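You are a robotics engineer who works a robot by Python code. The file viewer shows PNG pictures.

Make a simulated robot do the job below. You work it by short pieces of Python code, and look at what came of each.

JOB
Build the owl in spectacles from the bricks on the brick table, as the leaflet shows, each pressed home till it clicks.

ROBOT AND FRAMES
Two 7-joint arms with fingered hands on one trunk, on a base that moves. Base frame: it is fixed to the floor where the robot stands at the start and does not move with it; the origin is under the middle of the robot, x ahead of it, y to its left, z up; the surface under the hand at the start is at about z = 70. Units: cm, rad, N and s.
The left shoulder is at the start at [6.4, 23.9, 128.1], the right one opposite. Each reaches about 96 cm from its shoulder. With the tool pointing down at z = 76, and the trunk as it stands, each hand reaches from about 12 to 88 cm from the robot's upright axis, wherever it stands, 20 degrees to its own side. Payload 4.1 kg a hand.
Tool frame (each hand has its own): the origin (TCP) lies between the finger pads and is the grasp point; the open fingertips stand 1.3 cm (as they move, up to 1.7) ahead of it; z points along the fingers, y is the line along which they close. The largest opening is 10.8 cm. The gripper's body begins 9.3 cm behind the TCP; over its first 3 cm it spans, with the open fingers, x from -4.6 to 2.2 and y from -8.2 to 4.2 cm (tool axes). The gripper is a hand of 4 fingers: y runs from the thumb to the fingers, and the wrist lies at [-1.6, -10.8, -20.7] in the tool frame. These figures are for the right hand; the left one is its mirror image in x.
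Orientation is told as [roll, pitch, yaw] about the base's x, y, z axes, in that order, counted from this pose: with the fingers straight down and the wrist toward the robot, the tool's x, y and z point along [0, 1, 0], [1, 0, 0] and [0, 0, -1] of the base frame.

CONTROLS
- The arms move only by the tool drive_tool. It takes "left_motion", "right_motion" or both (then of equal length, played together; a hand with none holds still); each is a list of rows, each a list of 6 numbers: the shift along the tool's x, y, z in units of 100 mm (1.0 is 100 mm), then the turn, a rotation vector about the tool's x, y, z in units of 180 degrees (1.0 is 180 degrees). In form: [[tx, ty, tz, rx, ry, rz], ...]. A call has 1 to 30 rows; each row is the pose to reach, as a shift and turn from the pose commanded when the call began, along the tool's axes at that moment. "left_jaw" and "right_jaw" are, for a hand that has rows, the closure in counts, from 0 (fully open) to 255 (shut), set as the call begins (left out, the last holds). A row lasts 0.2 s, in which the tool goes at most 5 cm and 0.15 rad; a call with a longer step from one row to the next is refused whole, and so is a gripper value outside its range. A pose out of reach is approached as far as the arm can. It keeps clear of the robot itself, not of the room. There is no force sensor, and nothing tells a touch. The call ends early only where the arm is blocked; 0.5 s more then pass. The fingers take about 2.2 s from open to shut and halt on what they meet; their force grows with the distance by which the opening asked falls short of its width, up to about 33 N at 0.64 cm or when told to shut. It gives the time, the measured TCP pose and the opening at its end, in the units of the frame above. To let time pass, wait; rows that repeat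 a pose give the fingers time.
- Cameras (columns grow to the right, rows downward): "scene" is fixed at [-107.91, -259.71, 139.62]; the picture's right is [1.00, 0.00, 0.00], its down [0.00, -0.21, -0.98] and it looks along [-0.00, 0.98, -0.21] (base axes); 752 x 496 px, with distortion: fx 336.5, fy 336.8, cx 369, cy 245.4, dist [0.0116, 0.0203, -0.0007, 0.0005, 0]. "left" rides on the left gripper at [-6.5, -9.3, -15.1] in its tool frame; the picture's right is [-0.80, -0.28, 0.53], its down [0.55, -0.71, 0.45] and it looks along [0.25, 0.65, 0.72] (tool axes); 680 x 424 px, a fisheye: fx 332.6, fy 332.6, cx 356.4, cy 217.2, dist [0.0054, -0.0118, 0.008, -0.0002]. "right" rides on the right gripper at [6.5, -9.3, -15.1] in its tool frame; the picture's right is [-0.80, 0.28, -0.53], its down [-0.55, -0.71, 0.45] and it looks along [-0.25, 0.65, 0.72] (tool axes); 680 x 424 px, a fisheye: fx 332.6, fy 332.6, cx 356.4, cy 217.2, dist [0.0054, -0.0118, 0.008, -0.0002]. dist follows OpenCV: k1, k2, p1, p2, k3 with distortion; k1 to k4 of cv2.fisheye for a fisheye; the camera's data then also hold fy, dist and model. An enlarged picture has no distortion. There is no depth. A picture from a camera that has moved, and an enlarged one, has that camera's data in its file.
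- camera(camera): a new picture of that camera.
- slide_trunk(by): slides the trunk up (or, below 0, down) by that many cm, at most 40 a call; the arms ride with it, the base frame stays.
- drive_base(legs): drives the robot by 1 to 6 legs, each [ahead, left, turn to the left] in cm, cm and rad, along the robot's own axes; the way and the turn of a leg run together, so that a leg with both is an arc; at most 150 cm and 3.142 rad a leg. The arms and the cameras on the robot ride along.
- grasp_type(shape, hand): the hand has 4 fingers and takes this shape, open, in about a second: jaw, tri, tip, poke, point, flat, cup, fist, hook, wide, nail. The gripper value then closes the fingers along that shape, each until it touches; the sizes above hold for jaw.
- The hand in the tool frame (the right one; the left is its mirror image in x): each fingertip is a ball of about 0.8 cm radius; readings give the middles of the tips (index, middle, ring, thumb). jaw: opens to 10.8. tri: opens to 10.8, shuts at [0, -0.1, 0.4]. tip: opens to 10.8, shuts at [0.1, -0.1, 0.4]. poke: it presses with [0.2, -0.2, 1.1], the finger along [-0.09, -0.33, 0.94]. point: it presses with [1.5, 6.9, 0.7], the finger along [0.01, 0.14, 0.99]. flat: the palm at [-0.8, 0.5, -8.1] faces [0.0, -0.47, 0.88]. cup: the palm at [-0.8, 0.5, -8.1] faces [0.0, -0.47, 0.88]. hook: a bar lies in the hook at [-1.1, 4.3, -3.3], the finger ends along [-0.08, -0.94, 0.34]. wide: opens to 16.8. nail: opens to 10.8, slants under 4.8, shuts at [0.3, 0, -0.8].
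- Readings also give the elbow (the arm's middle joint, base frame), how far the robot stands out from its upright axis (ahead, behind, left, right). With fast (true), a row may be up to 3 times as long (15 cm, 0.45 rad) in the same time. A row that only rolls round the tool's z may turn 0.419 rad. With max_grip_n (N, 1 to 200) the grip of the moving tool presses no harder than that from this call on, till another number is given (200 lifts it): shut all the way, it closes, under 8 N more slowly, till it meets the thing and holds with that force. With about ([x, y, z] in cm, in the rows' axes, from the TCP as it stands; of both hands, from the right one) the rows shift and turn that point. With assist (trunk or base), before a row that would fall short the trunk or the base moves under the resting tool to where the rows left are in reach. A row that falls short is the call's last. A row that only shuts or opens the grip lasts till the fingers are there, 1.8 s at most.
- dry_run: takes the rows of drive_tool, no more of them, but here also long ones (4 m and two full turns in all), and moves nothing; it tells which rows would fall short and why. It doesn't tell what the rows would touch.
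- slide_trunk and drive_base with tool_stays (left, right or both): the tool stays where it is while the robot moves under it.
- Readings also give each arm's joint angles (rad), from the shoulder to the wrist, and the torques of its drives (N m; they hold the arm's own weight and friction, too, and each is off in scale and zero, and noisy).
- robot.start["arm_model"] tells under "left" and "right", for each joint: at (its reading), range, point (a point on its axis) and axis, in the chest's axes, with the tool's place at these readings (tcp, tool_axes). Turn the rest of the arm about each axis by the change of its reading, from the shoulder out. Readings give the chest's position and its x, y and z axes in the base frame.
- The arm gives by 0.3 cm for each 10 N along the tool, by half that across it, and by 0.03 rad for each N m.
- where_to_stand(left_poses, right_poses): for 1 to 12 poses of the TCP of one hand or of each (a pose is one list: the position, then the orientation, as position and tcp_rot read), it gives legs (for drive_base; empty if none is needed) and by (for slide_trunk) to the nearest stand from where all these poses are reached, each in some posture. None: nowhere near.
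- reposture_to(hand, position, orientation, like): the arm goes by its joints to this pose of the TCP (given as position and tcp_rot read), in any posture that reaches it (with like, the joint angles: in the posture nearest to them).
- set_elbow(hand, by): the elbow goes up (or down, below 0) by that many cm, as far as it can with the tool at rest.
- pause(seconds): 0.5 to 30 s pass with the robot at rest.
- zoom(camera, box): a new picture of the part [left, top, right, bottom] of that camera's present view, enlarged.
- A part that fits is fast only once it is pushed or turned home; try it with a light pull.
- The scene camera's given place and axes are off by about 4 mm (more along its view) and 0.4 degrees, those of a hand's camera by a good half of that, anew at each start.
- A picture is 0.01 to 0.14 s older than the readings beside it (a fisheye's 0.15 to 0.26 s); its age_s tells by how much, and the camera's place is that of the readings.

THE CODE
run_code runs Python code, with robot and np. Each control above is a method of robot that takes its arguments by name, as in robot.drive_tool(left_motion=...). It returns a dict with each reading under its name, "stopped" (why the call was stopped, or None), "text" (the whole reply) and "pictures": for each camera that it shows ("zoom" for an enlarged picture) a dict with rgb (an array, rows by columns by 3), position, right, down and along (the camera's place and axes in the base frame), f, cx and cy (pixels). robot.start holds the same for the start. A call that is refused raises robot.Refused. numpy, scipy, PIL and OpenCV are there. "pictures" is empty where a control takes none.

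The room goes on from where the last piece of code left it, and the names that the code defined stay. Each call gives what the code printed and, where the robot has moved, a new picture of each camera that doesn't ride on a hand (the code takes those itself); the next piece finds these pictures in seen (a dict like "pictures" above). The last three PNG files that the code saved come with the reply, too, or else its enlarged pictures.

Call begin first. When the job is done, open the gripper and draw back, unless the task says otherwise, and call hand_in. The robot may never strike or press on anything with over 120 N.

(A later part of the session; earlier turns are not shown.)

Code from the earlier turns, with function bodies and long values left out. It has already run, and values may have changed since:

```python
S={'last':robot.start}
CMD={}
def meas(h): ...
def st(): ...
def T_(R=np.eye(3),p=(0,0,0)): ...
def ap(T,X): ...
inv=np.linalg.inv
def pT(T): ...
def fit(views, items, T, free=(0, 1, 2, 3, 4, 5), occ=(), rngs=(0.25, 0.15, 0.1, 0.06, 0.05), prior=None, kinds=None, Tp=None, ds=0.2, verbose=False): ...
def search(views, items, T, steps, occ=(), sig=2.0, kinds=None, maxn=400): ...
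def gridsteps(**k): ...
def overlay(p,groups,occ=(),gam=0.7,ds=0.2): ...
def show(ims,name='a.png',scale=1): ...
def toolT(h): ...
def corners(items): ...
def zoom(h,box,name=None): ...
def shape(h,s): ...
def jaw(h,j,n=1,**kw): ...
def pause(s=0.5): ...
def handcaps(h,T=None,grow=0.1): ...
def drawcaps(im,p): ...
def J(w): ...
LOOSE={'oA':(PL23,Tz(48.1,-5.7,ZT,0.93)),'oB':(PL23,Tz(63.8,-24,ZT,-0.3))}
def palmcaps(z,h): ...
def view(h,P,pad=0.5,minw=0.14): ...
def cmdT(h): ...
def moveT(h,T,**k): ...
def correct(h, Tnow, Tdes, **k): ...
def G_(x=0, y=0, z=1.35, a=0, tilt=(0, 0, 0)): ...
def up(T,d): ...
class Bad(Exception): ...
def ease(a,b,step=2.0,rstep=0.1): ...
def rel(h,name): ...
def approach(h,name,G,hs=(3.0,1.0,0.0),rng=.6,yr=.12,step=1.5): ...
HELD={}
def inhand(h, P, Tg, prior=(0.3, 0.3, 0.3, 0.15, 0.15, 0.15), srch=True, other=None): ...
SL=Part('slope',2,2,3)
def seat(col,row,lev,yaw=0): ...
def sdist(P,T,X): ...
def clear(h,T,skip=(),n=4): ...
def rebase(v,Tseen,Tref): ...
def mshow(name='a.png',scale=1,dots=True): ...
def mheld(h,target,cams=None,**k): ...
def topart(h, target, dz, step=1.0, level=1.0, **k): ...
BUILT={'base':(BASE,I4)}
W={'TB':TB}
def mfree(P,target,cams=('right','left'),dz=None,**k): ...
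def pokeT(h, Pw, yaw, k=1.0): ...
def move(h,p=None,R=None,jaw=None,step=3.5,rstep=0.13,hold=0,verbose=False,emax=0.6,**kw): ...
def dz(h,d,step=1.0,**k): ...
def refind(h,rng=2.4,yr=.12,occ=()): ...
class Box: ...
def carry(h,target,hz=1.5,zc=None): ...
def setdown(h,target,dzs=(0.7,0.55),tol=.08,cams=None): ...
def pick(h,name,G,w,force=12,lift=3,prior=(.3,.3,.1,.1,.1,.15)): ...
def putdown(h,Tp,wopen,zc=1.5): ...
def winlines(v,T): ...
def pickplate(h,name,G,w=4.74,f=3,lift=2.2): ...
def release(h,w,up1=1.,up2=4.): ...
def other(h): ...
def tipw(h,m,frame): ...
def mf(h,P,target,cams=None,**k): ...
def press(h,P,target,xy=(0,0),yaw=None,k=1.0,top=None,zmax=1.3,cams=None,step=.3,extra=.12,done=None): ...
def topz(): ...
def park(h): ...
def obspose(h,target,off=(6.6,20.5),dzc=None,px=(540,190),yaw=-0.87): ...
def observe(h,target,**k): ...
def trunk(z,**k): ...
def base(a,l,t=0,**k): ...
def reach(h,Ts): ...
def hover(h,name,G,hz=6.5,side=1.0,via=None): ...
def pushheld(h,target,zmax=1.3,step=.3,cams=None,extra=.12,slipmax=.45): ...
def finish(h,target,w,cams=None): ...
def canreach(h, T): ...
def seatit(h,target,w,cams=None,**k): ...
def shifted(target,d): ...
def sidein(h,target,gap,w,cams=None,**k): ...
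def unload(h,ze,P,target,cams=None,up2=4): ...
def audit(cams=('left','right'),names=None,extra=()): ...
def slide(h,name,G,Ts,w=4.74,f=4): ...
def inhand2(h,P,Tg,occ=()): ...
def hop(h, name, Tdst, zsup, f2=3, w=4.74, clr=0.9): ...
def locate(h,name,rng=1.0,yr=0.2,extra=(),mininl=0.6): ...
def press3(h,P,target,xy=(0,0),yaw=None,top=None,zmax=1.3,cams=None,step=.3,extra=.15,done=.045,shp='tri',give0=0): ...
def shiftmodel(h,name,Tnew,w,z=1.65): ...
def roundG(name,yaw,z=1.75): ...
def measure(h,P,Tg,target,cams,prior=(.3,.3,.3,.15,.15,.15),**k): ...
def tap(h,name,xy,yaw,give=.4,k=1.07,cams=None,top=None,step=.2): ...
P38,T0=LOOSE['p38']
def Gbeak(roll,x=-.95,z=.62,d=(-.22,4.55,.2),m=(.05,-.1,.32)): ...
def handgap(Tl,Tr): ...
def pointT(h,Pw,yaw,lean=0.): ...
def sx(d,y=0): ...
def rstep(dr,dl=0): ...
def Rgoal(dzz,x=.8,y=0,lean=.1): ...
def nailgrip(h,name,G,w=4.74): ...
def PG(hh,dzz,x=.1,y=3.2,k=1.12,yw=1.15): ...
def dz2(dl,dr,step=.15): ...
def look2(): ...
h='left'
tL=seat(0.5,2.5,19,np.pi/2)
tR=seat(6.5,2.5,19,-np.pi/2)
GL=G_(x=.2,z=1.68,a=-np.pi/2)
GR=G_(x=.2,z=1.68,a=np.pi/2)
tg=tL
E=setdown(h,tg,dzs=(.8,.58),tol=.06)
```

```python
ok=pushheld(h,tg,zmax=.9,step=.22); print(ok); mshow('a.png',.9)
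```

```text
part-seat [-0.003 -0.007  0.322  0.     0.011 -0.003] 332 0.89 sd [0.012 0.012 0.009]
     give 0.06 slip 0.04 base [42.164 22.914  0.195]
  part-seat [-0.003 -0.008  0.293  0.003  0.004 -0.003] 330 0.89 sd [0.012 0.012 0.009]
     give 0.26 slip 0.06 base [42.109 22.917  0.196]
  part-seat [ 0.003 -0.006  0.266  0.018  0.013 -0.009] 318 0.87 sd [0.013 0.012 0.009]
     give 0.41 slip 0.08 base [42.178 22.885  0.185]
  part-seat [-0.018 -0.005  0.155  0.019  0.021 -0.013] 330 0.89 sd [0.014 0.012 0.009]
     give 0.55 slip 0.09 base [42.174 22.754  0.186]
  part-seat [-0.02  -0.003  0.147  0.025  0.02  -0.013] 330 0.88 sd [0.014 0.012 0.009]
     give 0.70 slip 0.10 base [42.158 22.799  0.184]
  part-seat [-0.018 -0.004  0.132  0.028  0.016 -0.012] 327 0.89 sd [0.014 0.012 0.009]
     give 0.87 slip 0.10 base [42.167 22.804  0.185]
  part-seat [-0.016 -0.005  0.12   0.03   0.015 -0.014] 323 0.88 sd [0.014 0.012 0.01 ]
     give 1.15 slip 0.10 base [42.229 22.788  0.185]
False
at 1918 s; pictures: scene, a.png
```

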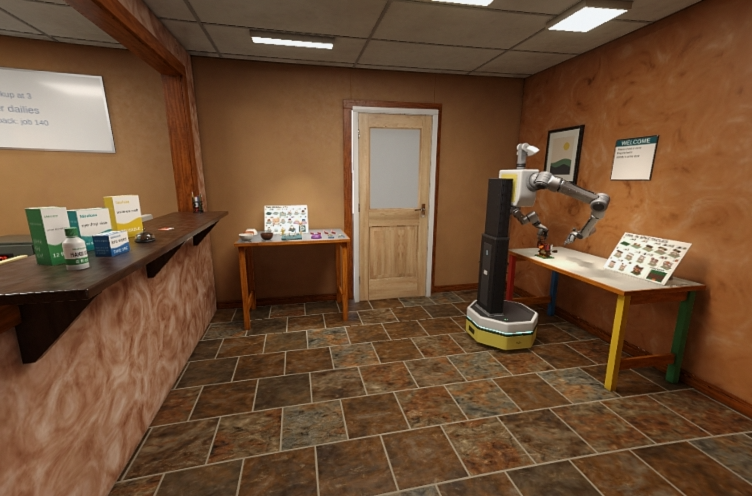

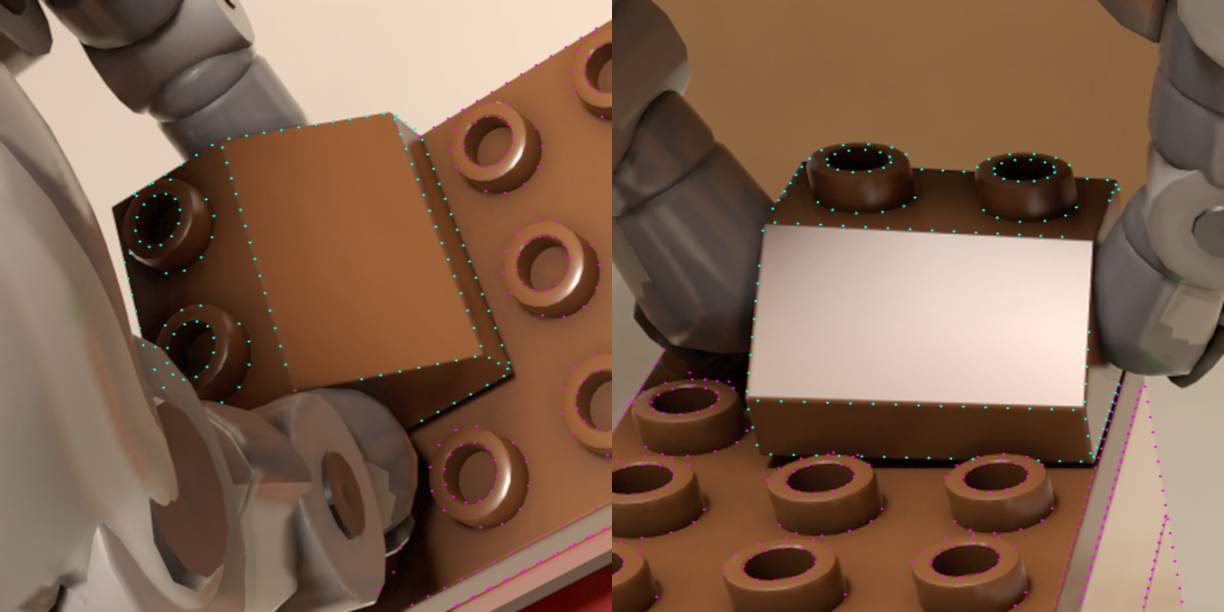

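```python
release(h,4.4); E=mf(h,SL,tg)
dz(h,1.5,1.5); shape(h,'jaw'); shape(h,'poke'); pause(1)
ok,ze=press(h,SL,tg,xy=(.55,.05),yaw=pT(W['TB'])[5]-.15,k=1.08,top=2.22,zmax=.75,step=.2,extra=.1,done=.02)
print(ok,ze); mshow('b.png',.7)
E=unload(h,ze,SL,tg); mshow('a.png',.9)
```

```text
left model [42.113 22.833 70.002  0.179] 1570 0.86   right model [42.183 22.9   69.963  0.174] 2629 0.79
  part-seat [-0.012 -0.008  0.119  0.029 -0.    -0.004] 402 0.94 sd [0.012 0.009 0.009]
clear [(1.69, 'M:p38'), (2.33, 'M:wB'), (2.92, 'M:gB'), (4.24, 'M:w18')]
  part-seat [-0.007 -0.006  0.119  0.028  0.002 -0.003] 387 0.88 sd [0.009 0.009 0.007]
  part-seat [-0.006 -0.001  0.118  0.031  0.003 -0.002] 334 0.83 sd [0.01  0.01  0.009]
     tip [ 0.472 -0.34   3.136] give 0.14 base [42.054 22.932  0.177]
  part-seat [-0.008 -0.001  0.114  0.028  0.009 -0.001] 317 0.87 sd [0.01  0.01  0.008]
     tip [ 0.464 -0.058  3.016] give 0.21 base [42.095 22.887  0.181]
  part-seat [-0.005 -0.001  0.09   0.048  0.022  0.001] 319 0.87 sd [0.01  0.01  0.009]
     tip [ 0.611 -0.111  3.023] give 0.37 base [42.061 22.861  0.181]
  part-seat [-0.005 -0.004  0.087  0.048  0.023  0.002] 318 0.87 sd [0.01  0.01  0.009]
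     tip [ 0.609 -0.101  2.988] give 0.51 base [42.041 22.849  0.182]
  part-seat [-0.008 -0.001  0.071  0.053  0.011 -0.   ] 316 0.84 sd [0.01  0.01  0.009]
     tip [ 0.457 -0.258  2.953] give 0.67 base [41.985 22.861  0.181]
  part-seat [-0.009 -0.003  0.068  0.051  0.012 -0.002] 318 0.84 sd [0.01  0.01  0.009]
     tip [ 0.512 -0.186  3.026] give 0.76 base [41.949 22.819  0.182]
False 0.7555523385049838
   left model [42.05  22.82  70.     0.181] 1872 0.84   right model [42.189 22.8   70.038  0.18 ] 2636 0.79
  part-seat [-0.011  0.008  0.073  0.05   0.007 -0.   ] 408 0.92 sd [0.01  0.009 0.008]
at 1941 s; pictures: scene, b.png, a.png
```

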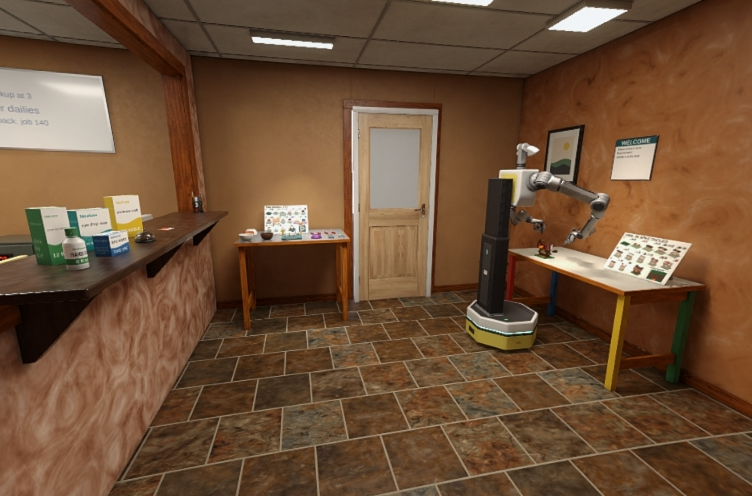

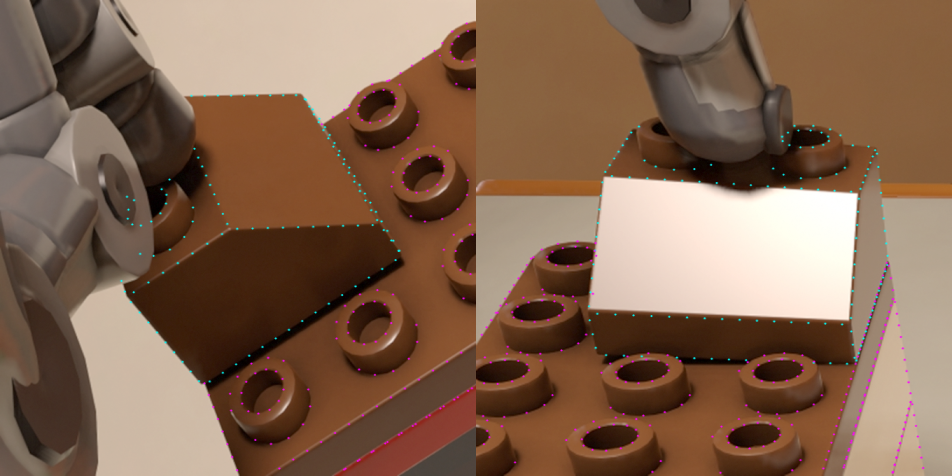

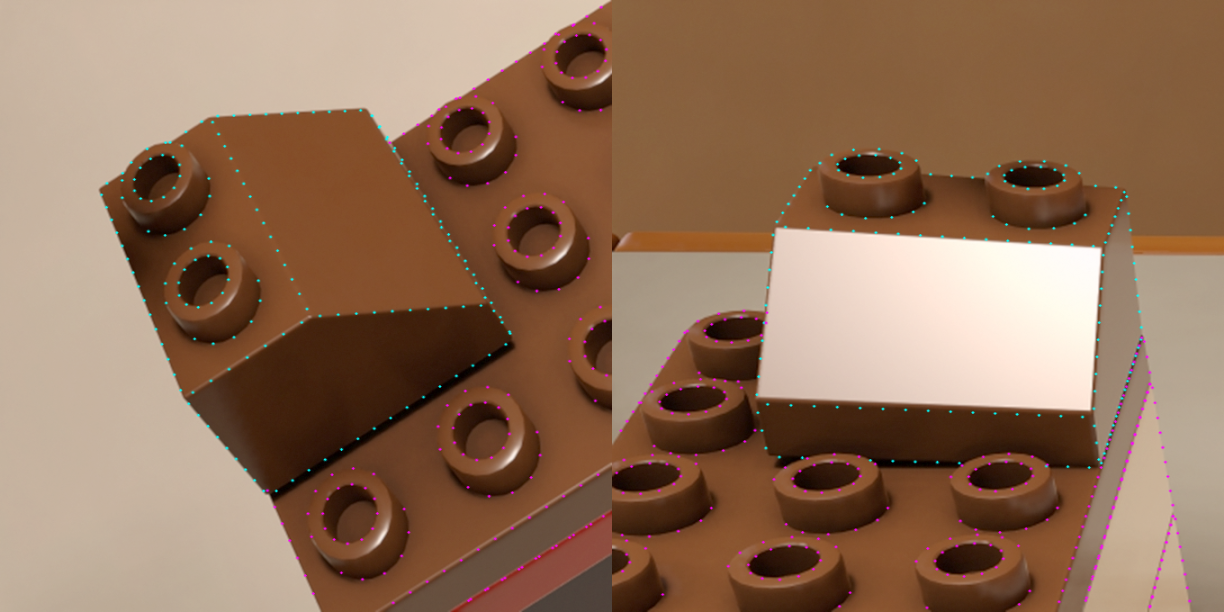

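```python
ok,ze=press(h,SL,tg,xy=(.7,1.05),yaw=pT(W['TB'])[5]-.15,k=1.06,top=2.32,zmax=.65,step=.2,extra=.12,done=.02)
print(ok,ze); mshow('b.png',.7)
E=unload(h,ze,SL,tg); mshow('a.png',.9)
```

```text
clear [(1.76, 'M:p38'), (2.52, 'M:gB'), (2.68, 'M:wB'), (4.45, 'M:rB')]
  part-seat [-0.013 -0.     0.072  0.051  0.005 -0.002] 362 0.86 sd [0.009 0.009 0.008]
  part-seat [-0.011 -0.001  0.07   0.049  0.01  -0.002] 334 0.84 sd [0.01  0.01  0.008]
     tip [0.723 0.827 3.241] give 0.11 base [42.052 22.846  0.182]
  part-seat [-0.006  0.003  0.07   0.051  0.011 -0.001] 322 0.85 sd [0.01  0.01  0.008]
     tip [0.773 0.894 3.097] give 0.16 base [42.035 22.878  0.182]
  part-seat [-0.011  0.     0.062  0.034  0.028 -0.002] 321 0.8 sd [0.01  0.01  0.008]
     tip [0.786 0.925 3.06 ] give 0.32 base [42.044 22.934  0.183]
  part-seat [-0.011 -0.009  0.021 -0.003  0.034 -0.001] 320 0.83 sd [0.01  0.01  0.008]
     tip [0.801 0.958 3.056] give 0.44 base [42.058 22.876  0.182]
True 0.5604539708456667
   left model [42.02  22.844 69.955  0.181] 1886 0.83   right model [42.19  22.801 70.033  0.18 ] 2640 0.78
  part-seat [-0.011 -0.004  0.004 -0.001  0.009 -0.001] 404 0.92 sd [0.01  0.009 0.007]
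at 1952 s; pictures: scene, b.png, a.png
```

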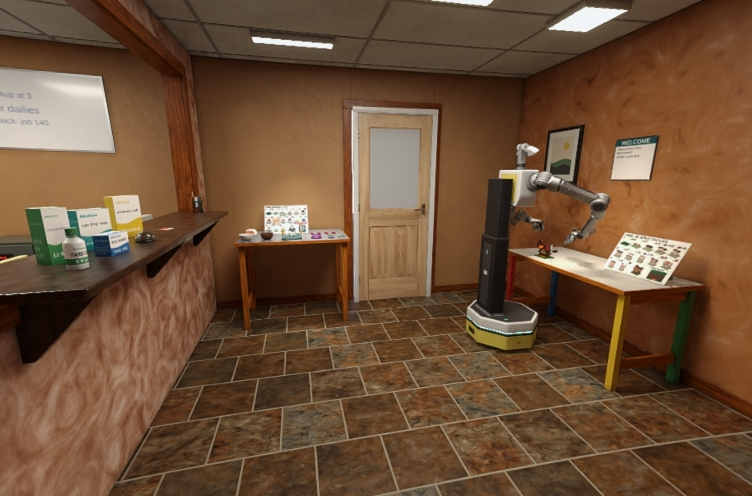

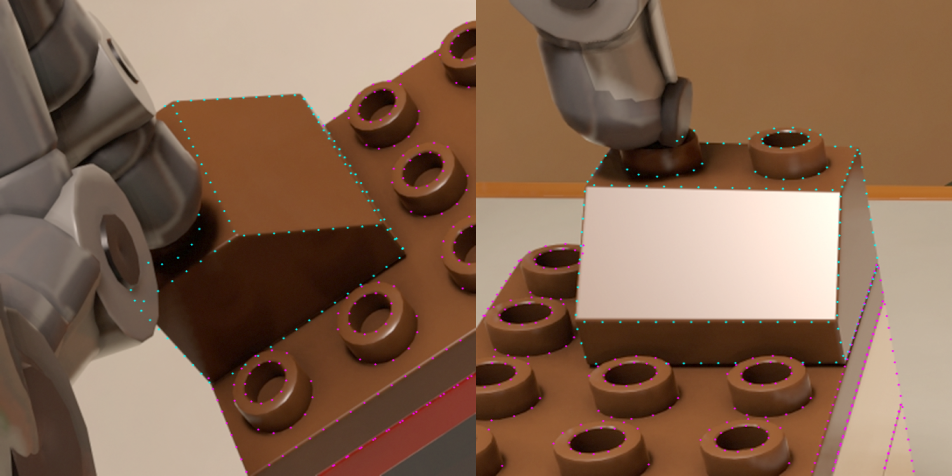

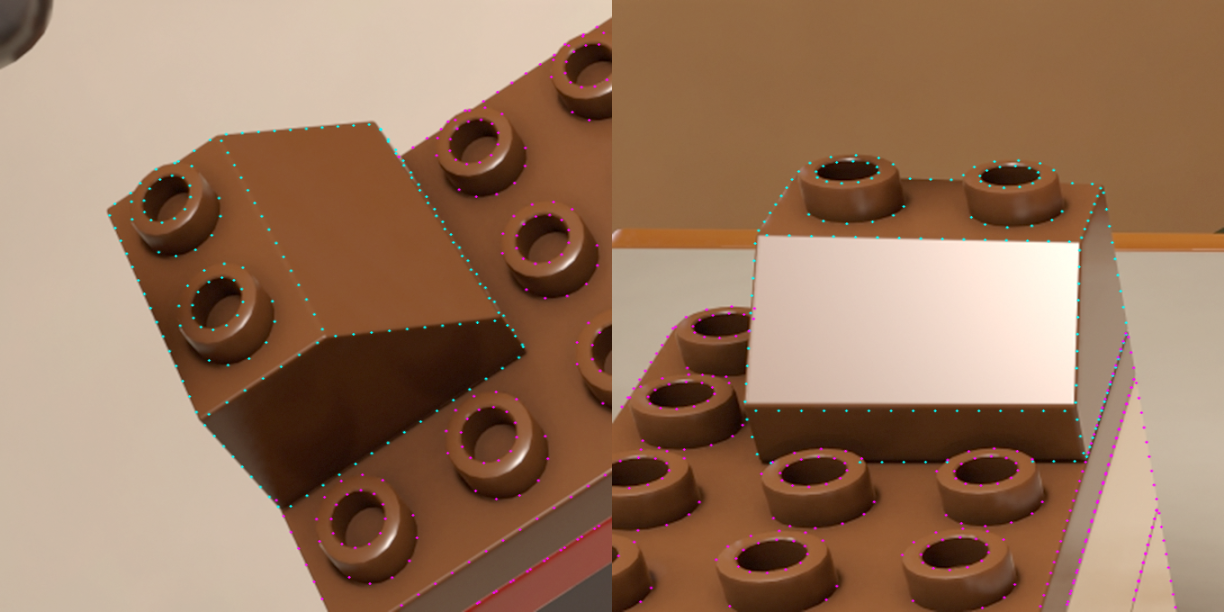

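```python
BUILT['s1']=(SL,tL)
GR=G_(x=.25,z=1.87,a=np.pi/2)
move(h,[50,38,91],[0,0,.2]); shape(h,'jaw'); shape(h,'tip'); jaw(h,J(4.7),max_grip_n=18); pause()
print(handgap(LOOSE['s4'][1]@GR,toolT('right')))
hover(h,'s4',GR); im=locate(h,'s4',.8,.15)
pick(h,'s4',GR,3.14,force=18,lift=3)
print(ap(inv(HELD[h][2]),np.array(S['last']['left_fingertips'])[[0,3]]))
```

```text
(np.float64(16.68), array([  0.7,  -6. , -15. ]), array([-1.1,  3.3, -3.2]), 'camL-R 12.8 camR-L 31.4 cams 28.3')
s4 [60.19  40.409 69.963  0.     0.    -1.307] 178 1.0 0.0098
[(0.68, 'table'), (8.17, 'M:s1'), (8.81, 'M:p38'), (9.09, 'M:wB')]
s4 [60.193 40.411 69.96   0.     0.    -1.307] 178 1.0 0.0096
s4 [60.227 40.415 69.973  0.     0.    -1.304] 156 0.95 0.0114
  rel [ 0.357 -0.009  4.897 -0.001  0.003  1.57 ]
s4 [60.17  40.421 69.969  0.     0.    -1.304] 167 0.9 0.0109
  rel [ 0.256 -0.067  1.871 -0.003 -0.002  1.57 ]
2.47 [[-0.08, 1.75, 0.38], [0.93, -0.28, -6.35], [2.72, -0.49, -7.09], [0.05, -2.33, 0.35]]
inhand [-0.247  0.206 -1.838 -0.003 -0.002 -1.611] {'n': 132, 'inl': 0.98, 'rms': 0.0085, 'sd': array([0.032, 0.054, 0.07 , 0.012, 0.008, 0.008])}
[[ 0.209  2.003  1.463]
 [ 0.242 -2.079  1.483]]
at 1972 s; pictures: scene, a.png
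```

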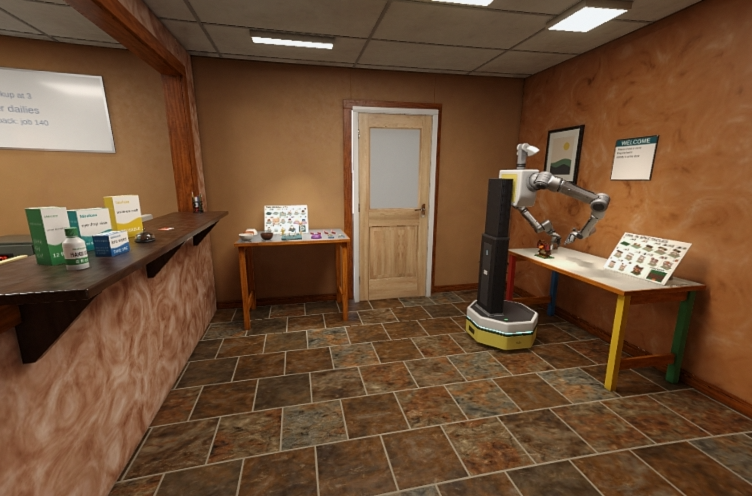

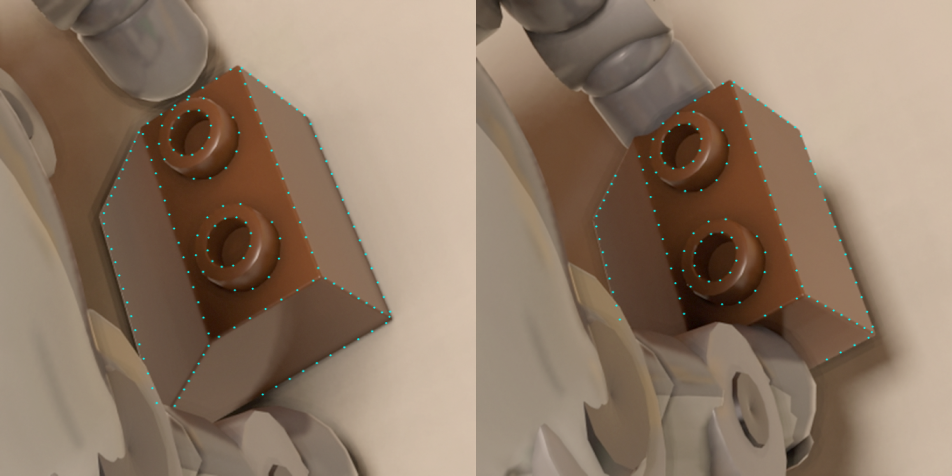

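```python
tg=tR
Po,Ro=obspose('right',tg,off=(6.6,23.5)); Tt=W['TB']@tg@inv(HELD[h][2])
print(Po,[handgap(T_(Tt[:3,:3],np.r_[Tt[:2,3]*s+CMD[h][0][:2]*(1-s),z]),T_(Ro,Po))[0] for s,z in ((0,89),(.5,89),(.75,89),(1,89),(1,84))])
observe('right',tg,off=(6.6,23.5))
carry(h,tg,hz=1.5,zc=89); print(handgap(toolT('left'),toolT('right')))
E=mheld(h,tg)
E=setdown(h,tg,dzs=(.8,.58),tol=.06); mshow('a.png',.9)
```

```text
[55.493 13.282 81.789] [np.float64(23.02), np.float64(13.82), np.float64(11.07), np.float64(10.94), np.float64(9.29)]
obs [55.493 13.282 81.789] [ 0.491 -0.2    1.236] [(10.29, 'M:p38'), (10.29, 'M:wA'), (10.48, 'M:w18')]
place [43.165 17.971 83.949  0.002 -0.003  0.221] [(0.54, 'M:p38'), (1.18, 'M:gA'), (1.38, 'M:wA'), (3.22, 'M:w18')]
(np.float64(9.68), array([-0. ,  2.9, -0.9]), array([ 0.2,  0.4, -0.2]), 'camL-R 23.1 camR-L 16.2 cams 19.6')
   left model [42.04  22.733 70.043  0.182] 1603 0.79   right model [42.173 22.975 70.041  0.179] 2725 0.71
  part-seat [ 0.04  -0.179  1.562 -0.014  0.012  0.021] 298 0.98 sd [0.011 0.015 0.012]
  part-seat [-0.02   0.027  0.797  0.006  0.    -0.002] 302 0.98 sd [0.011 0.014 0.013]
  part-seat [ 0.038  0.021  0.544 -0.003 -0.001 -0.001] 304 0.97 sd [0.011 0.015 0.012]
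at 1984 s; pictures: scene, a.png
```

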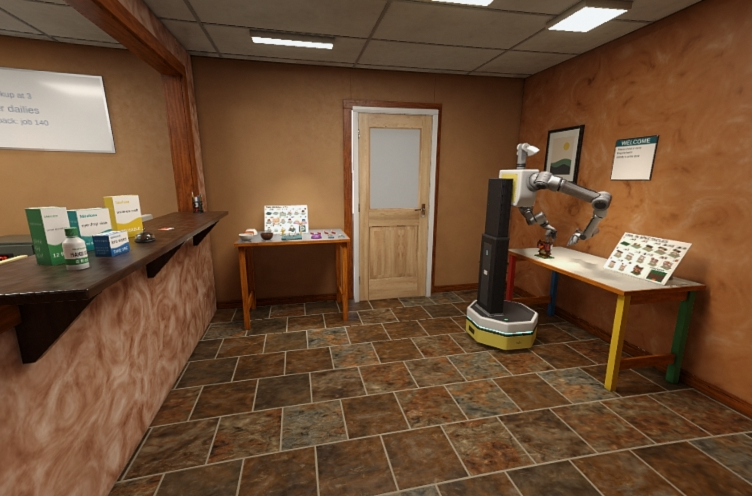

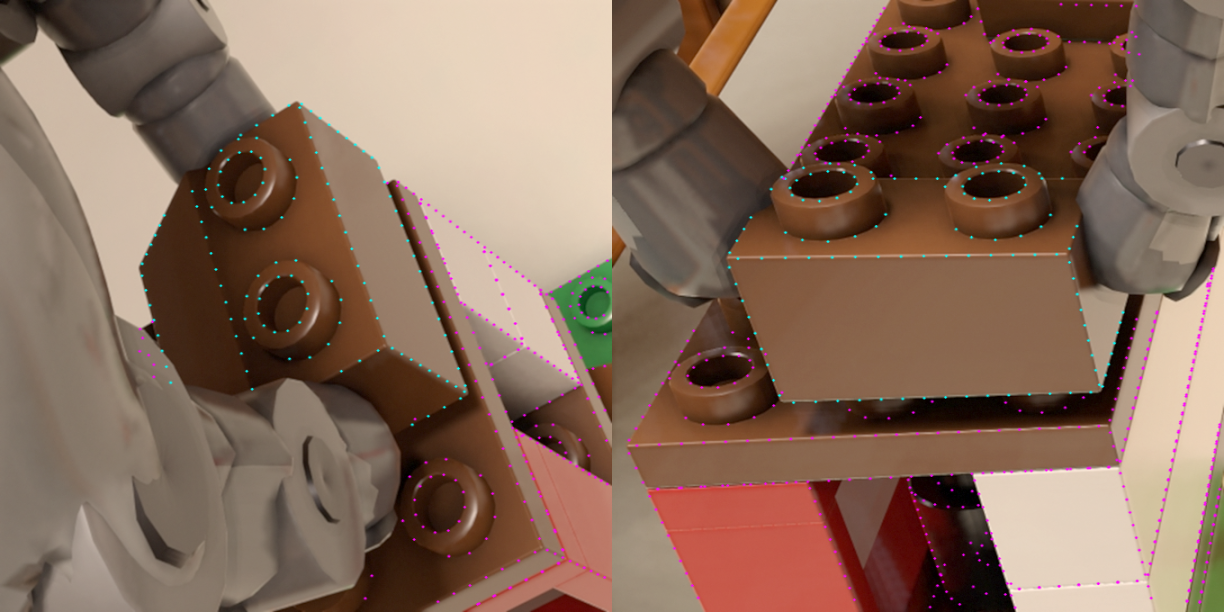

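```python
ok=pushheld(h,tg,zmax=.75,step=.22); print(ok); mshow('b.png',.7)
finish(h,tg,4.4); mshow('a.png',.9)
```

```text
part-seat [-0.011  0.009  0.35  -0.004 -0.001  0.002] 305 0.97 sd [0.012 0.015 0.012]
     give 0.09 slip 0.02 base [42.09  22.724  0.181]
  part-seat [-0.012  0.013  0.313 -0.002  0.009  0.001] 302 0.97 sd [0.012 0.015 0.013]
     give 0.33 slip 0.05 base [42.138 22.792  0.181]
  part-seat [-0.01   0.015  0.289 -0.003  0.019  0.002] 309 0.97 sd [0.011 0.015 0.012]
     give 0.42 slip 0.09 base [42.132 22.846  0.181]
  part-seat [-0.011  0.009  0.044 -0.001  0.038  0.003] 306 0.97 sd [0.011 0.015 0.013]
     give 0.42 slip 0.11 base [42.073 22.74   0.181]
  part-seat [-0.012  0.009  0.036 -0.001  0.036  0.004] 306 0.96 sd [0.011 0.015 0.013]
     give 0.55 slip 0.12 base [42.074 22.743  0.181]
True
   left model [42.096 22.779 70.031  0.179] 1659 0.8   right model [42.221 22.928 69.985  0.174] 3044 0.73
  part-seat [-0.013  0.004  0.033  0.     0.026  0.003] 385 0.97 sd [0.01  0.01  0.011]
s4 NOT HOME
at 2000 s; pictures: scene, b.png, a.png
```

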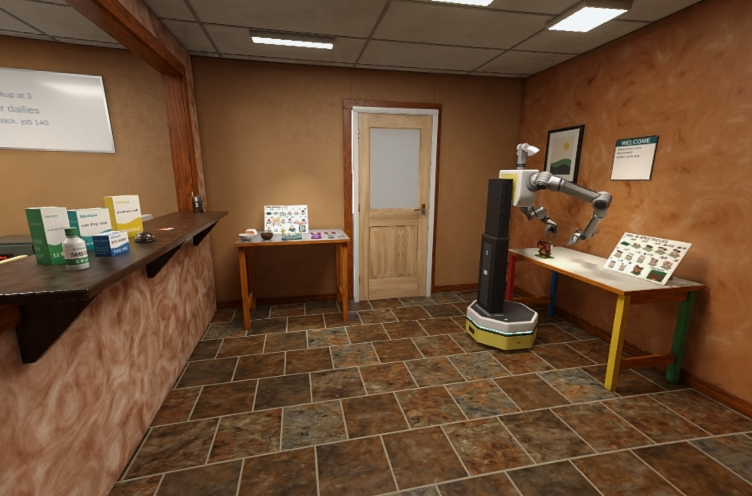

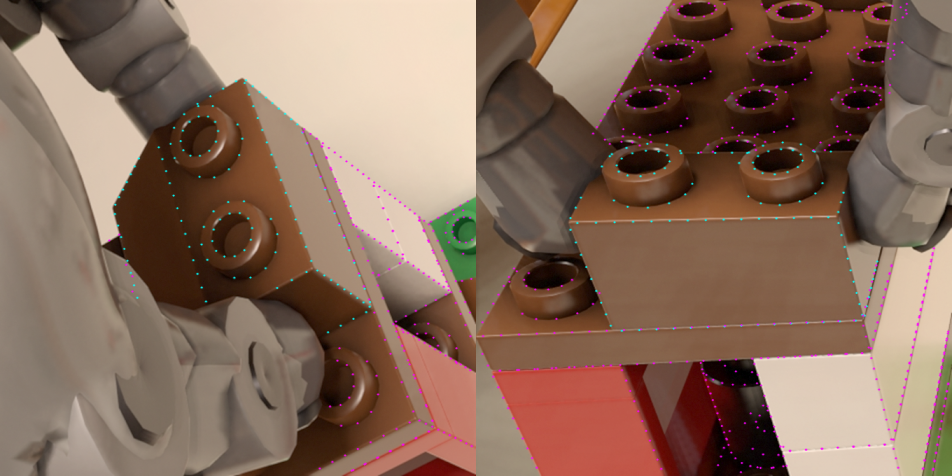

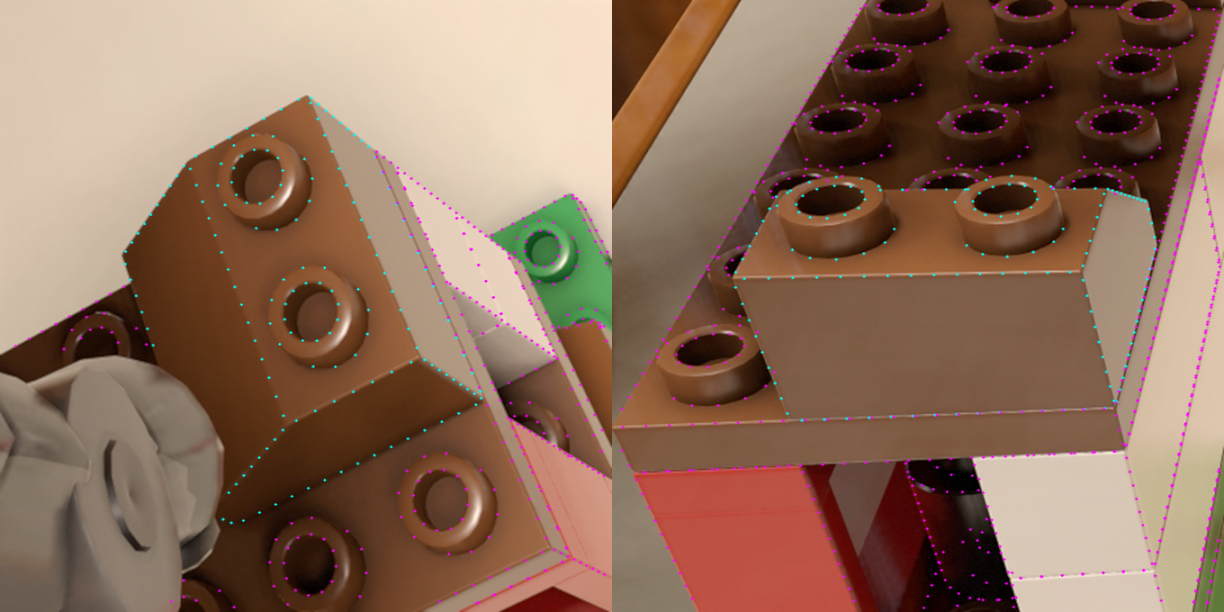

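```python
dz('left',2,1.5); move('left',[46,34,91],step=3)
observe('left',tg); pause()
am=pT(W['TB'])[5]
dz('right',90-CMD['right'][0][2],2.5)
E=mf('right',SL,tg)
ok,ze=press('right',SL,tg,xy=(.45,0),yaw=am+1.4,k=1.08,top=2.2,zmax=.55,step=.2,extra=0,done=-1)
print(ok,ze); mshow('b.png',.7)
E=unload('right',ze,SL,tg); mshow('a.png',.9)
```

```text
obs [52.278 33.535 82.262] [-0.496 -0.232 -0.86 ] [(9.33, 'M:p38'), (9.33, 'M:wB'), (9.37, 'M:s1')]
   right model [42.144 22.798 70.304  0.175] 3194 0.78   left model [42.116 23.067 70.115  0.179] 2670 0.72
  part-seat [-0.035  0.001  0.041 -0.002  0.034  0.   ] 417 0.93 sd [0.012 0.008 0.007]
clear [(1.88, 'M:p38'), (2.52, 'M:wA'), (3.13, 'M:gA'), (4.44, 'M:w18')]
  part-seat [-0.022 -0.002  0.043 -0.001  0.036  0.   ] 408 0.84 sd [0.011 0.008 0.007]
  part-seat [-0.015  0.001  0.049  0.     0.04   0.002] 313 0.89 sd [0.014 0.009 0.008]
     tip [0.488 0.103 3.019] give 0.14 base [42.212 22.923  0.175]
  part-seat [-0.014  0.002  0.05   0.     0.041  0.003] 296 0.87 sd [0.015 0.01  0.008]
     tip [ 0.565 -0.037  2.82 ] give 0.13 base [42.22  22.865  0.174]
  part-seat [-0.021 -0.006  0.045 -0.002  0.041 -0.002] 296 0.92 sd [0.015 0.009 0.008]
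     tip [0.34  0.092 2.754] give 0.16 base [42.271 22.959  0.174]
  part-seat [-0.015  0.002  0.046  0.     0.042  0.003] 296 0.87 sd [0.015 0.01  0.008]
     tip [ 0.458 -0.005  2.657] give 0.34 base [42.281 22.802  0.175]
  part-seat [-0.017  0.002  0.047  0.001  0.042  0.003] 281 0.89 sd [0.015 0.01  0.008]
     tip [0.285 0.01  2.547] give 0.39 base [42.248 22.831  0.174]
  part-seat [-0.025 -0.004  0.031 -0.003  0.038 -0.002] 282 0.86 sd [0.015 0.009 0.009]
     tip [0.061 0.086 2.572] give 0.47 base [42.091 22.781  0.175]
Traceback (most recent call last):
  File "code183", line 6, in <module>
    ok,ze=press('right',SL,tg,xy=(.45,0),yaw=am+1.4,k=1.08,top=2.2,zmax=.55,step=.2,extra=0,done=-1)
          ~~~~~^^^^^^^^^^^^^^^^^^^^^^^^^^^^^^^^^^^^^^^^^^^^^^^^^^^^^^^^^^^^^^^^^^^^^^^^^^^^^^^^^^^^^
  File "code57", line 19, in press
    E=mf(h,P,target,cams,quiet=True,tsr=False); m=W['last']; ze=m['tool'][2,3]-CMD[h][0][2]-z00
  File "code57", line 9, in mf
    return measure(h,P,Tg,target,cams or (h,other(h)),**k)
  File "code111", line 5, in measure
    return _measure(h,P,Tg,target,cams,prior=prior,**k)
Bad: model fit
at 2023 s; pictures: scene, bad.png
```

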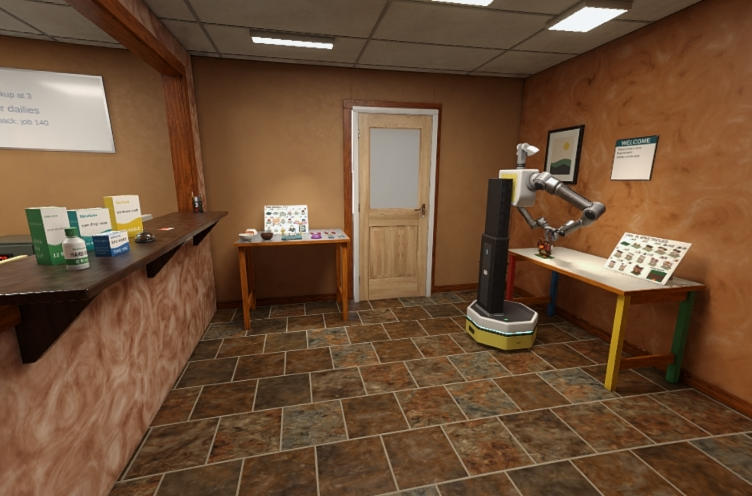

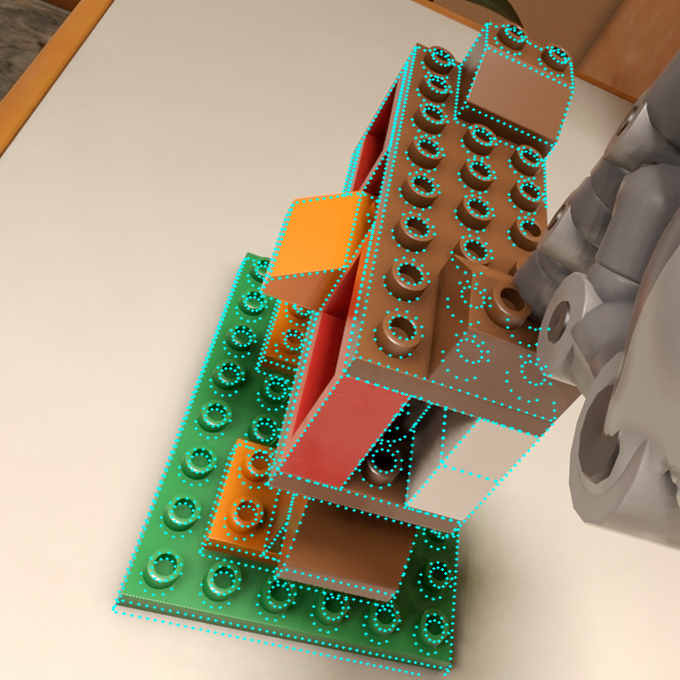

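```python
st(); print(S['last']['right_fingertips'], meas('right')[0]-CMD['right'][0])
items=list(BUILT.values())
vv=[]
for c in ('left','right'):
    v=view(c,corners([(Pp,W['TB']@L) for Pp,L in items]),pad=1.5)
    T,s=search([v],items,W['TB'],gridsteps(x=(.4,.1),y=(.8,.1),z=(.2,.2),rx=(.08,.02)),maxn=200,occ=[(SL,W['TB']@tg)])
    T,info=fit([v],items,T,prior=[3,3,.5,.1,.1,.2],rngs=(.15,.1,.08,.05,.05),ds=.25,occ=[(SL,W['TB']@tg)])
    print(c,pT(inv(W['TB'])@T),info['n'],info['inl']); vv.append(overlay(v,[[(Pp,T@L) for Pp,L in items]]))
show(vv,scale=.9); z=zoom('scene',[525,222,570,262],'c.png')
```

```text
left [52.12 33.57 82.34] [-0.501 -0.232 -0.854] q [ 0.831  0.901 -1.738  1.482 -0.014  0.454  1.381] elb [29.98, 66.76, 118.6] w 4.51
right [43.41 17.66 84.83] [ 0.107 -0.367  1.558] q [ 0.681  0.887 -1.674  1.969  0.019 -0.059  0.766] elb [43.34, -30.33, 114.98] w 0.0
chest [6.35, 13.57, 134.01] [5.79, 13.35, 0.176]
[[0.37, -0.05, 0.29], [-1.09, -0.36, -5.07], [-2.72, -0.81, -6.03], [0.62, -0.36, -4.35]] [0.011 0.346 0.473]
left [0.068 0.258 0.227 0.016 0.002 0.003] 2414 0.68
right [ 0.158 -0.019  0.193  0.019  0.002 -0.001] 1883 0.75
at 2023 s; pictures: a.png, c.png
```

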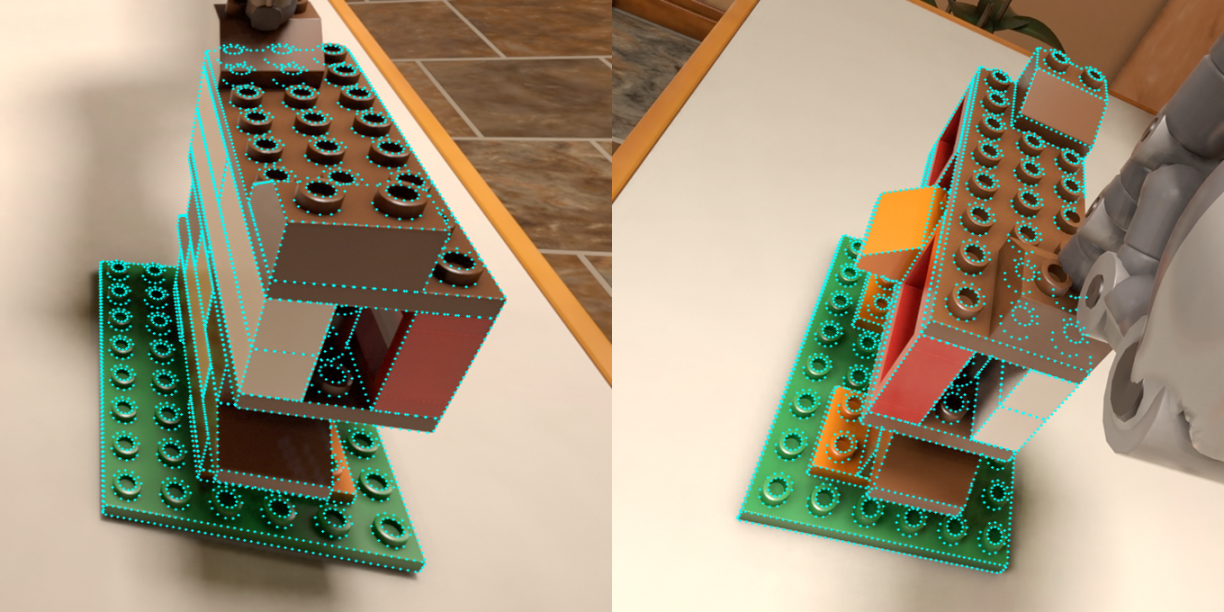

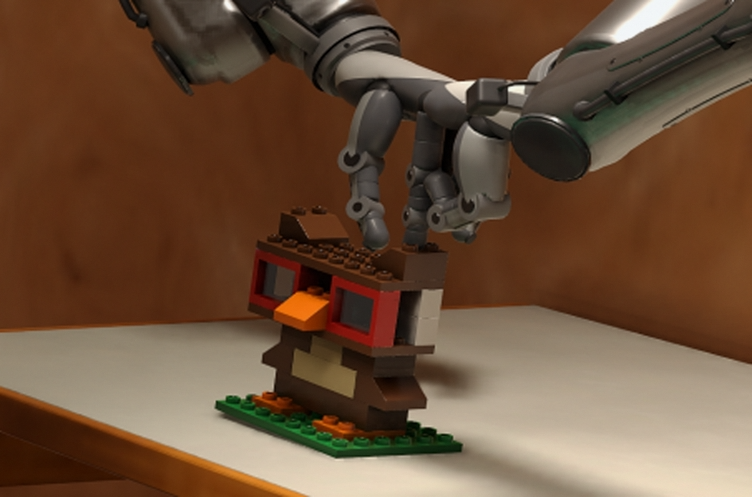

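```python
move('right',CMD['right'][0]+W['TB'][:3,:3]@np.array([0,.15,.3]),step=.08,emax=2); dz('right',.9,.12,emax=2); dz('right',4,1.5); pause()
refind('left',.8,.04)
E=mf('right',SL,tg); mshow('a.png',.9)
```

```text
refind [42.263 22.891 70.083 -0.001  0.001  0.168] 2533 0.66
   right model [42.318 22.769 70.114  0.165] 2130 0.81   left model [42.262 22.895 70.09   0.168] 2697 0.71
  part-seat [-0.02  -0.003  0.043 -0.001  0.035  0.001] 417 0.92 sd [0.01  0.008 0.007]
at 2029 s; pictures: scene, a.png
```

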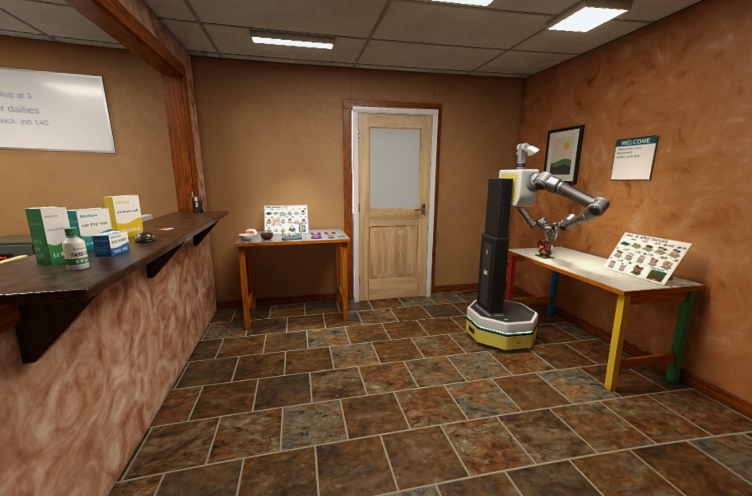

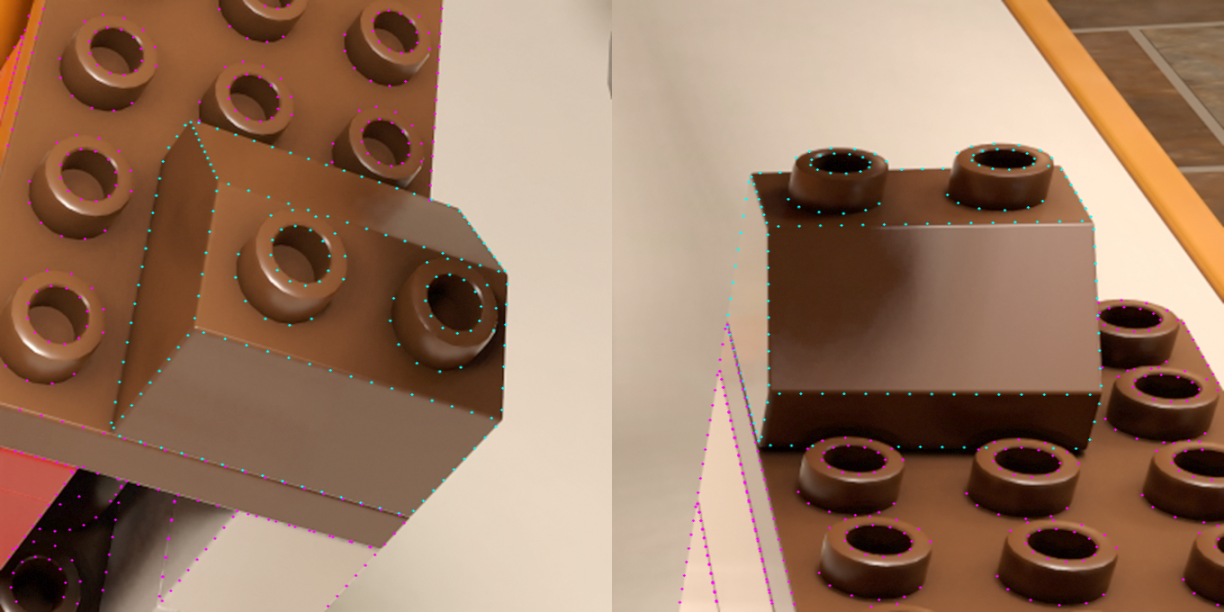

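```python
h='right'
dz(h,1.5,1.5)
GP=G_(x=0.0,z=1.9,a=np.pi/2)
def TP(d=0): return up(W['last']['Tref']@tg@W['last']['E']@GP,d)
Tt=TP(); print(canreach(h,Tt),handgap(toolT('left'),Tt))
move(h,np.r_[Tt[:2,3],CMD[h][0][2]],Tt[:3,:3]); shape(h,'jaw'); shape(h,'tip'); jaw(h,J(4.3),max_grip_n=20); pause()
moveT(h,up(Tt,3),step=1.5); pause()
for d in (1.2,0,0):
    E=mf(h,SL,tg,quiet=True); correct(h,W['last']['tool'],TP(d),step=.5); pause()
E=mf(h,SL,tg,quiet=True); m=W['last']; print(ap(inv(m['Tref']@tg)@m['tool'],np.array(S['last'][h+'_fingertips'])[[0,3]])); mshow('a.png',.9)
```

```text
every row is in reach (np.float64(14.29), array([-0.1,  3. ,  0.5]), array([ 0.3,  1.6, -2.4]), 'camL-R 23.8 camR-L 25.6 cams 25.1')
  part-seat [-0.001 -0.01   0.035 -0.001  0.033  0.003] 357 0.92 sd [0.012 0.009 0.009]
  part-seat [-0.008 -0.01   0.041 -0.002  0.028  0.003] 379 0.93 sd [0.012 0.01  0.009]
  part-seat [-0.003 -0.009  0.037 -0.001  0.029  0.003] 383 0.92 sd [0.012 0.01  0.009]
  part-seat [ 0.002 -0.011  0.036 -0.001  0.027  0.004] 383 0.91 sd [0.012 0.01  0.009]
[[ 0.029  2.955  1.44 ]
 [ 0.25  -2.974  1.595]]
at 2045 s; pictures: scene, a.png
```

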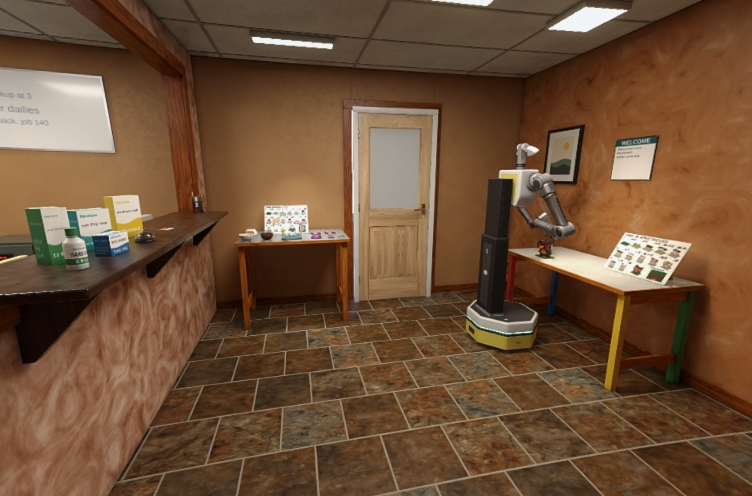

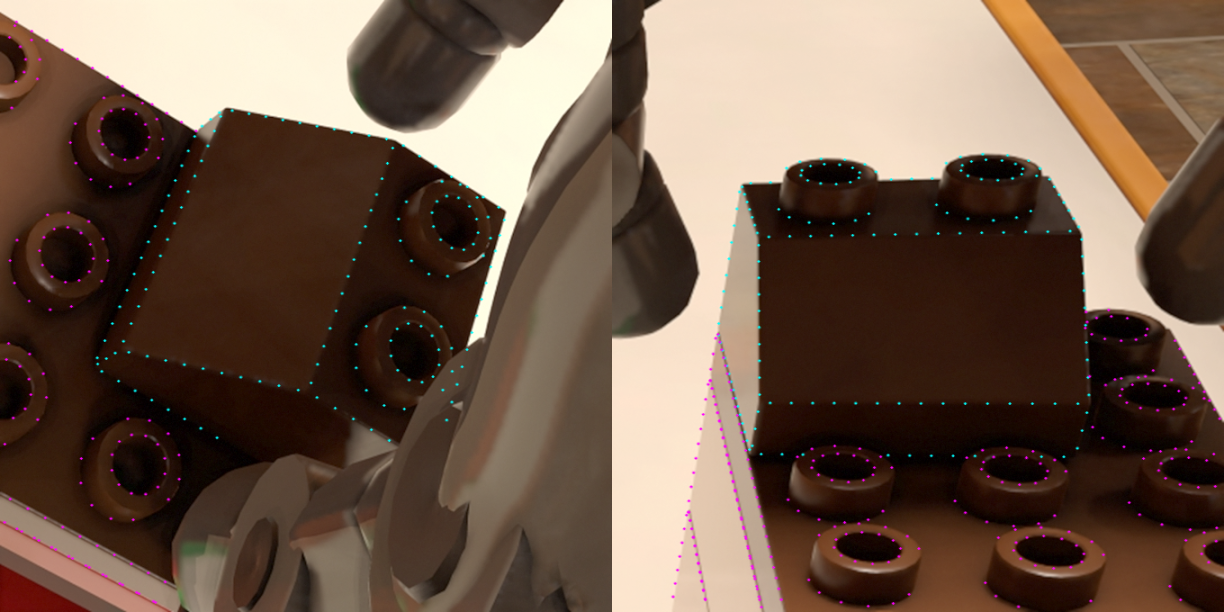

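```python
move(h,CMD[h][0]+W['TB'][:3,:3]@np.array([.12,.05,0]),step=.1)
print(jaw(h,J(3.5),max_grip_n=20)); print(jaw(h,255,max_grip_n=20)); pause()
E=mf(h,SL,tg,quiet=True); m=W['last']; z00=m['tool'][2,3]-CMD[h][0][2]
def tips(): 
    m=W['last']; return ap(inv(m['Tref']@tg)@m['tool'],np.array(S['last'][h+'_fingertips'])[[0,3]]).round(2).tolist()
print(tips(),pT(W['TB']))
for i in range(5):
    dz(h,-.2,.15,emax=2); pause(); E=mf(h,SL,tg,quiet=True,tsr=False); m=W['last']; ze=m['tool'][2,3]-CMD[h][0][2]-z00
    print('    give %.2f'%ze,tips(),'inner %.3f'%ap(E,[-1.57,0,0])[2],pT(m['Tref']))
    if ap(E,[-1.57,0,0])[2]<.03 or ze>.8: break
mshow('a.png',.9)
```

```text
(3.57, array([[ 0.  ,  2.49,  0.37],
       [-0.88, -0.44, -5.11],
       [-2.73, -0.76, -5.91],
       [-0.21, -2.48,  0.31]]))
(2.89, array([[-0.03,  1.96,  0.35],
       [-0.84, -0.44, -5.26],
       [-2.62, -0.69, -6.21],
       [-0.13, -2.17,  0.3 ]]))
  part-seat [-0.002 -0.014  0.041 -0.005  0.028  0.001] 291 0.87 sd [0.012 0.013 0.01 ]
[[-0.01, 2.07, 1.5], [0.17, -1.97, 1.5]] [42.173 22.759 69.95   0.     0.     0.157]
  part-seat [ 0.    -0.014  0.04  -0.004  0.025  0.001] 293 0.87 sd [0.012 0.013 0.011]
    give 0.21 [[-0.01, 2.06, 1.48], [0.17, -1.99, 1.48]] inner 0.079 [42.266 22.805 70.047 -0.002  0.004  0.158]
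  part-seat [-0.    -0.015  0.037 -0.005  0.025  0.006] 300 0.9 sd [0.012 0.013 0.011]
    give 0.34 [[-0.05, 2.1, 1.45], [0.21, -1.98, 1.44]] inner 0.076 [42.337 22.855 70.028 -0.001  0.004  0.16 ]
  part-seat [ 0.002 -0.012  0.012 -0.005  0.01   0.01 ] 295 0.88 sd [0.013 0.013 0.011]
    give 0.54 [[-0.08, 2.1, 1.42], [0.18, -1.99, 1.4]] inner 0.028 [42.278 22.81  70.057 -0.002  0.004  0.16 ]
at 2053 s; pictures: scene, a.png
```

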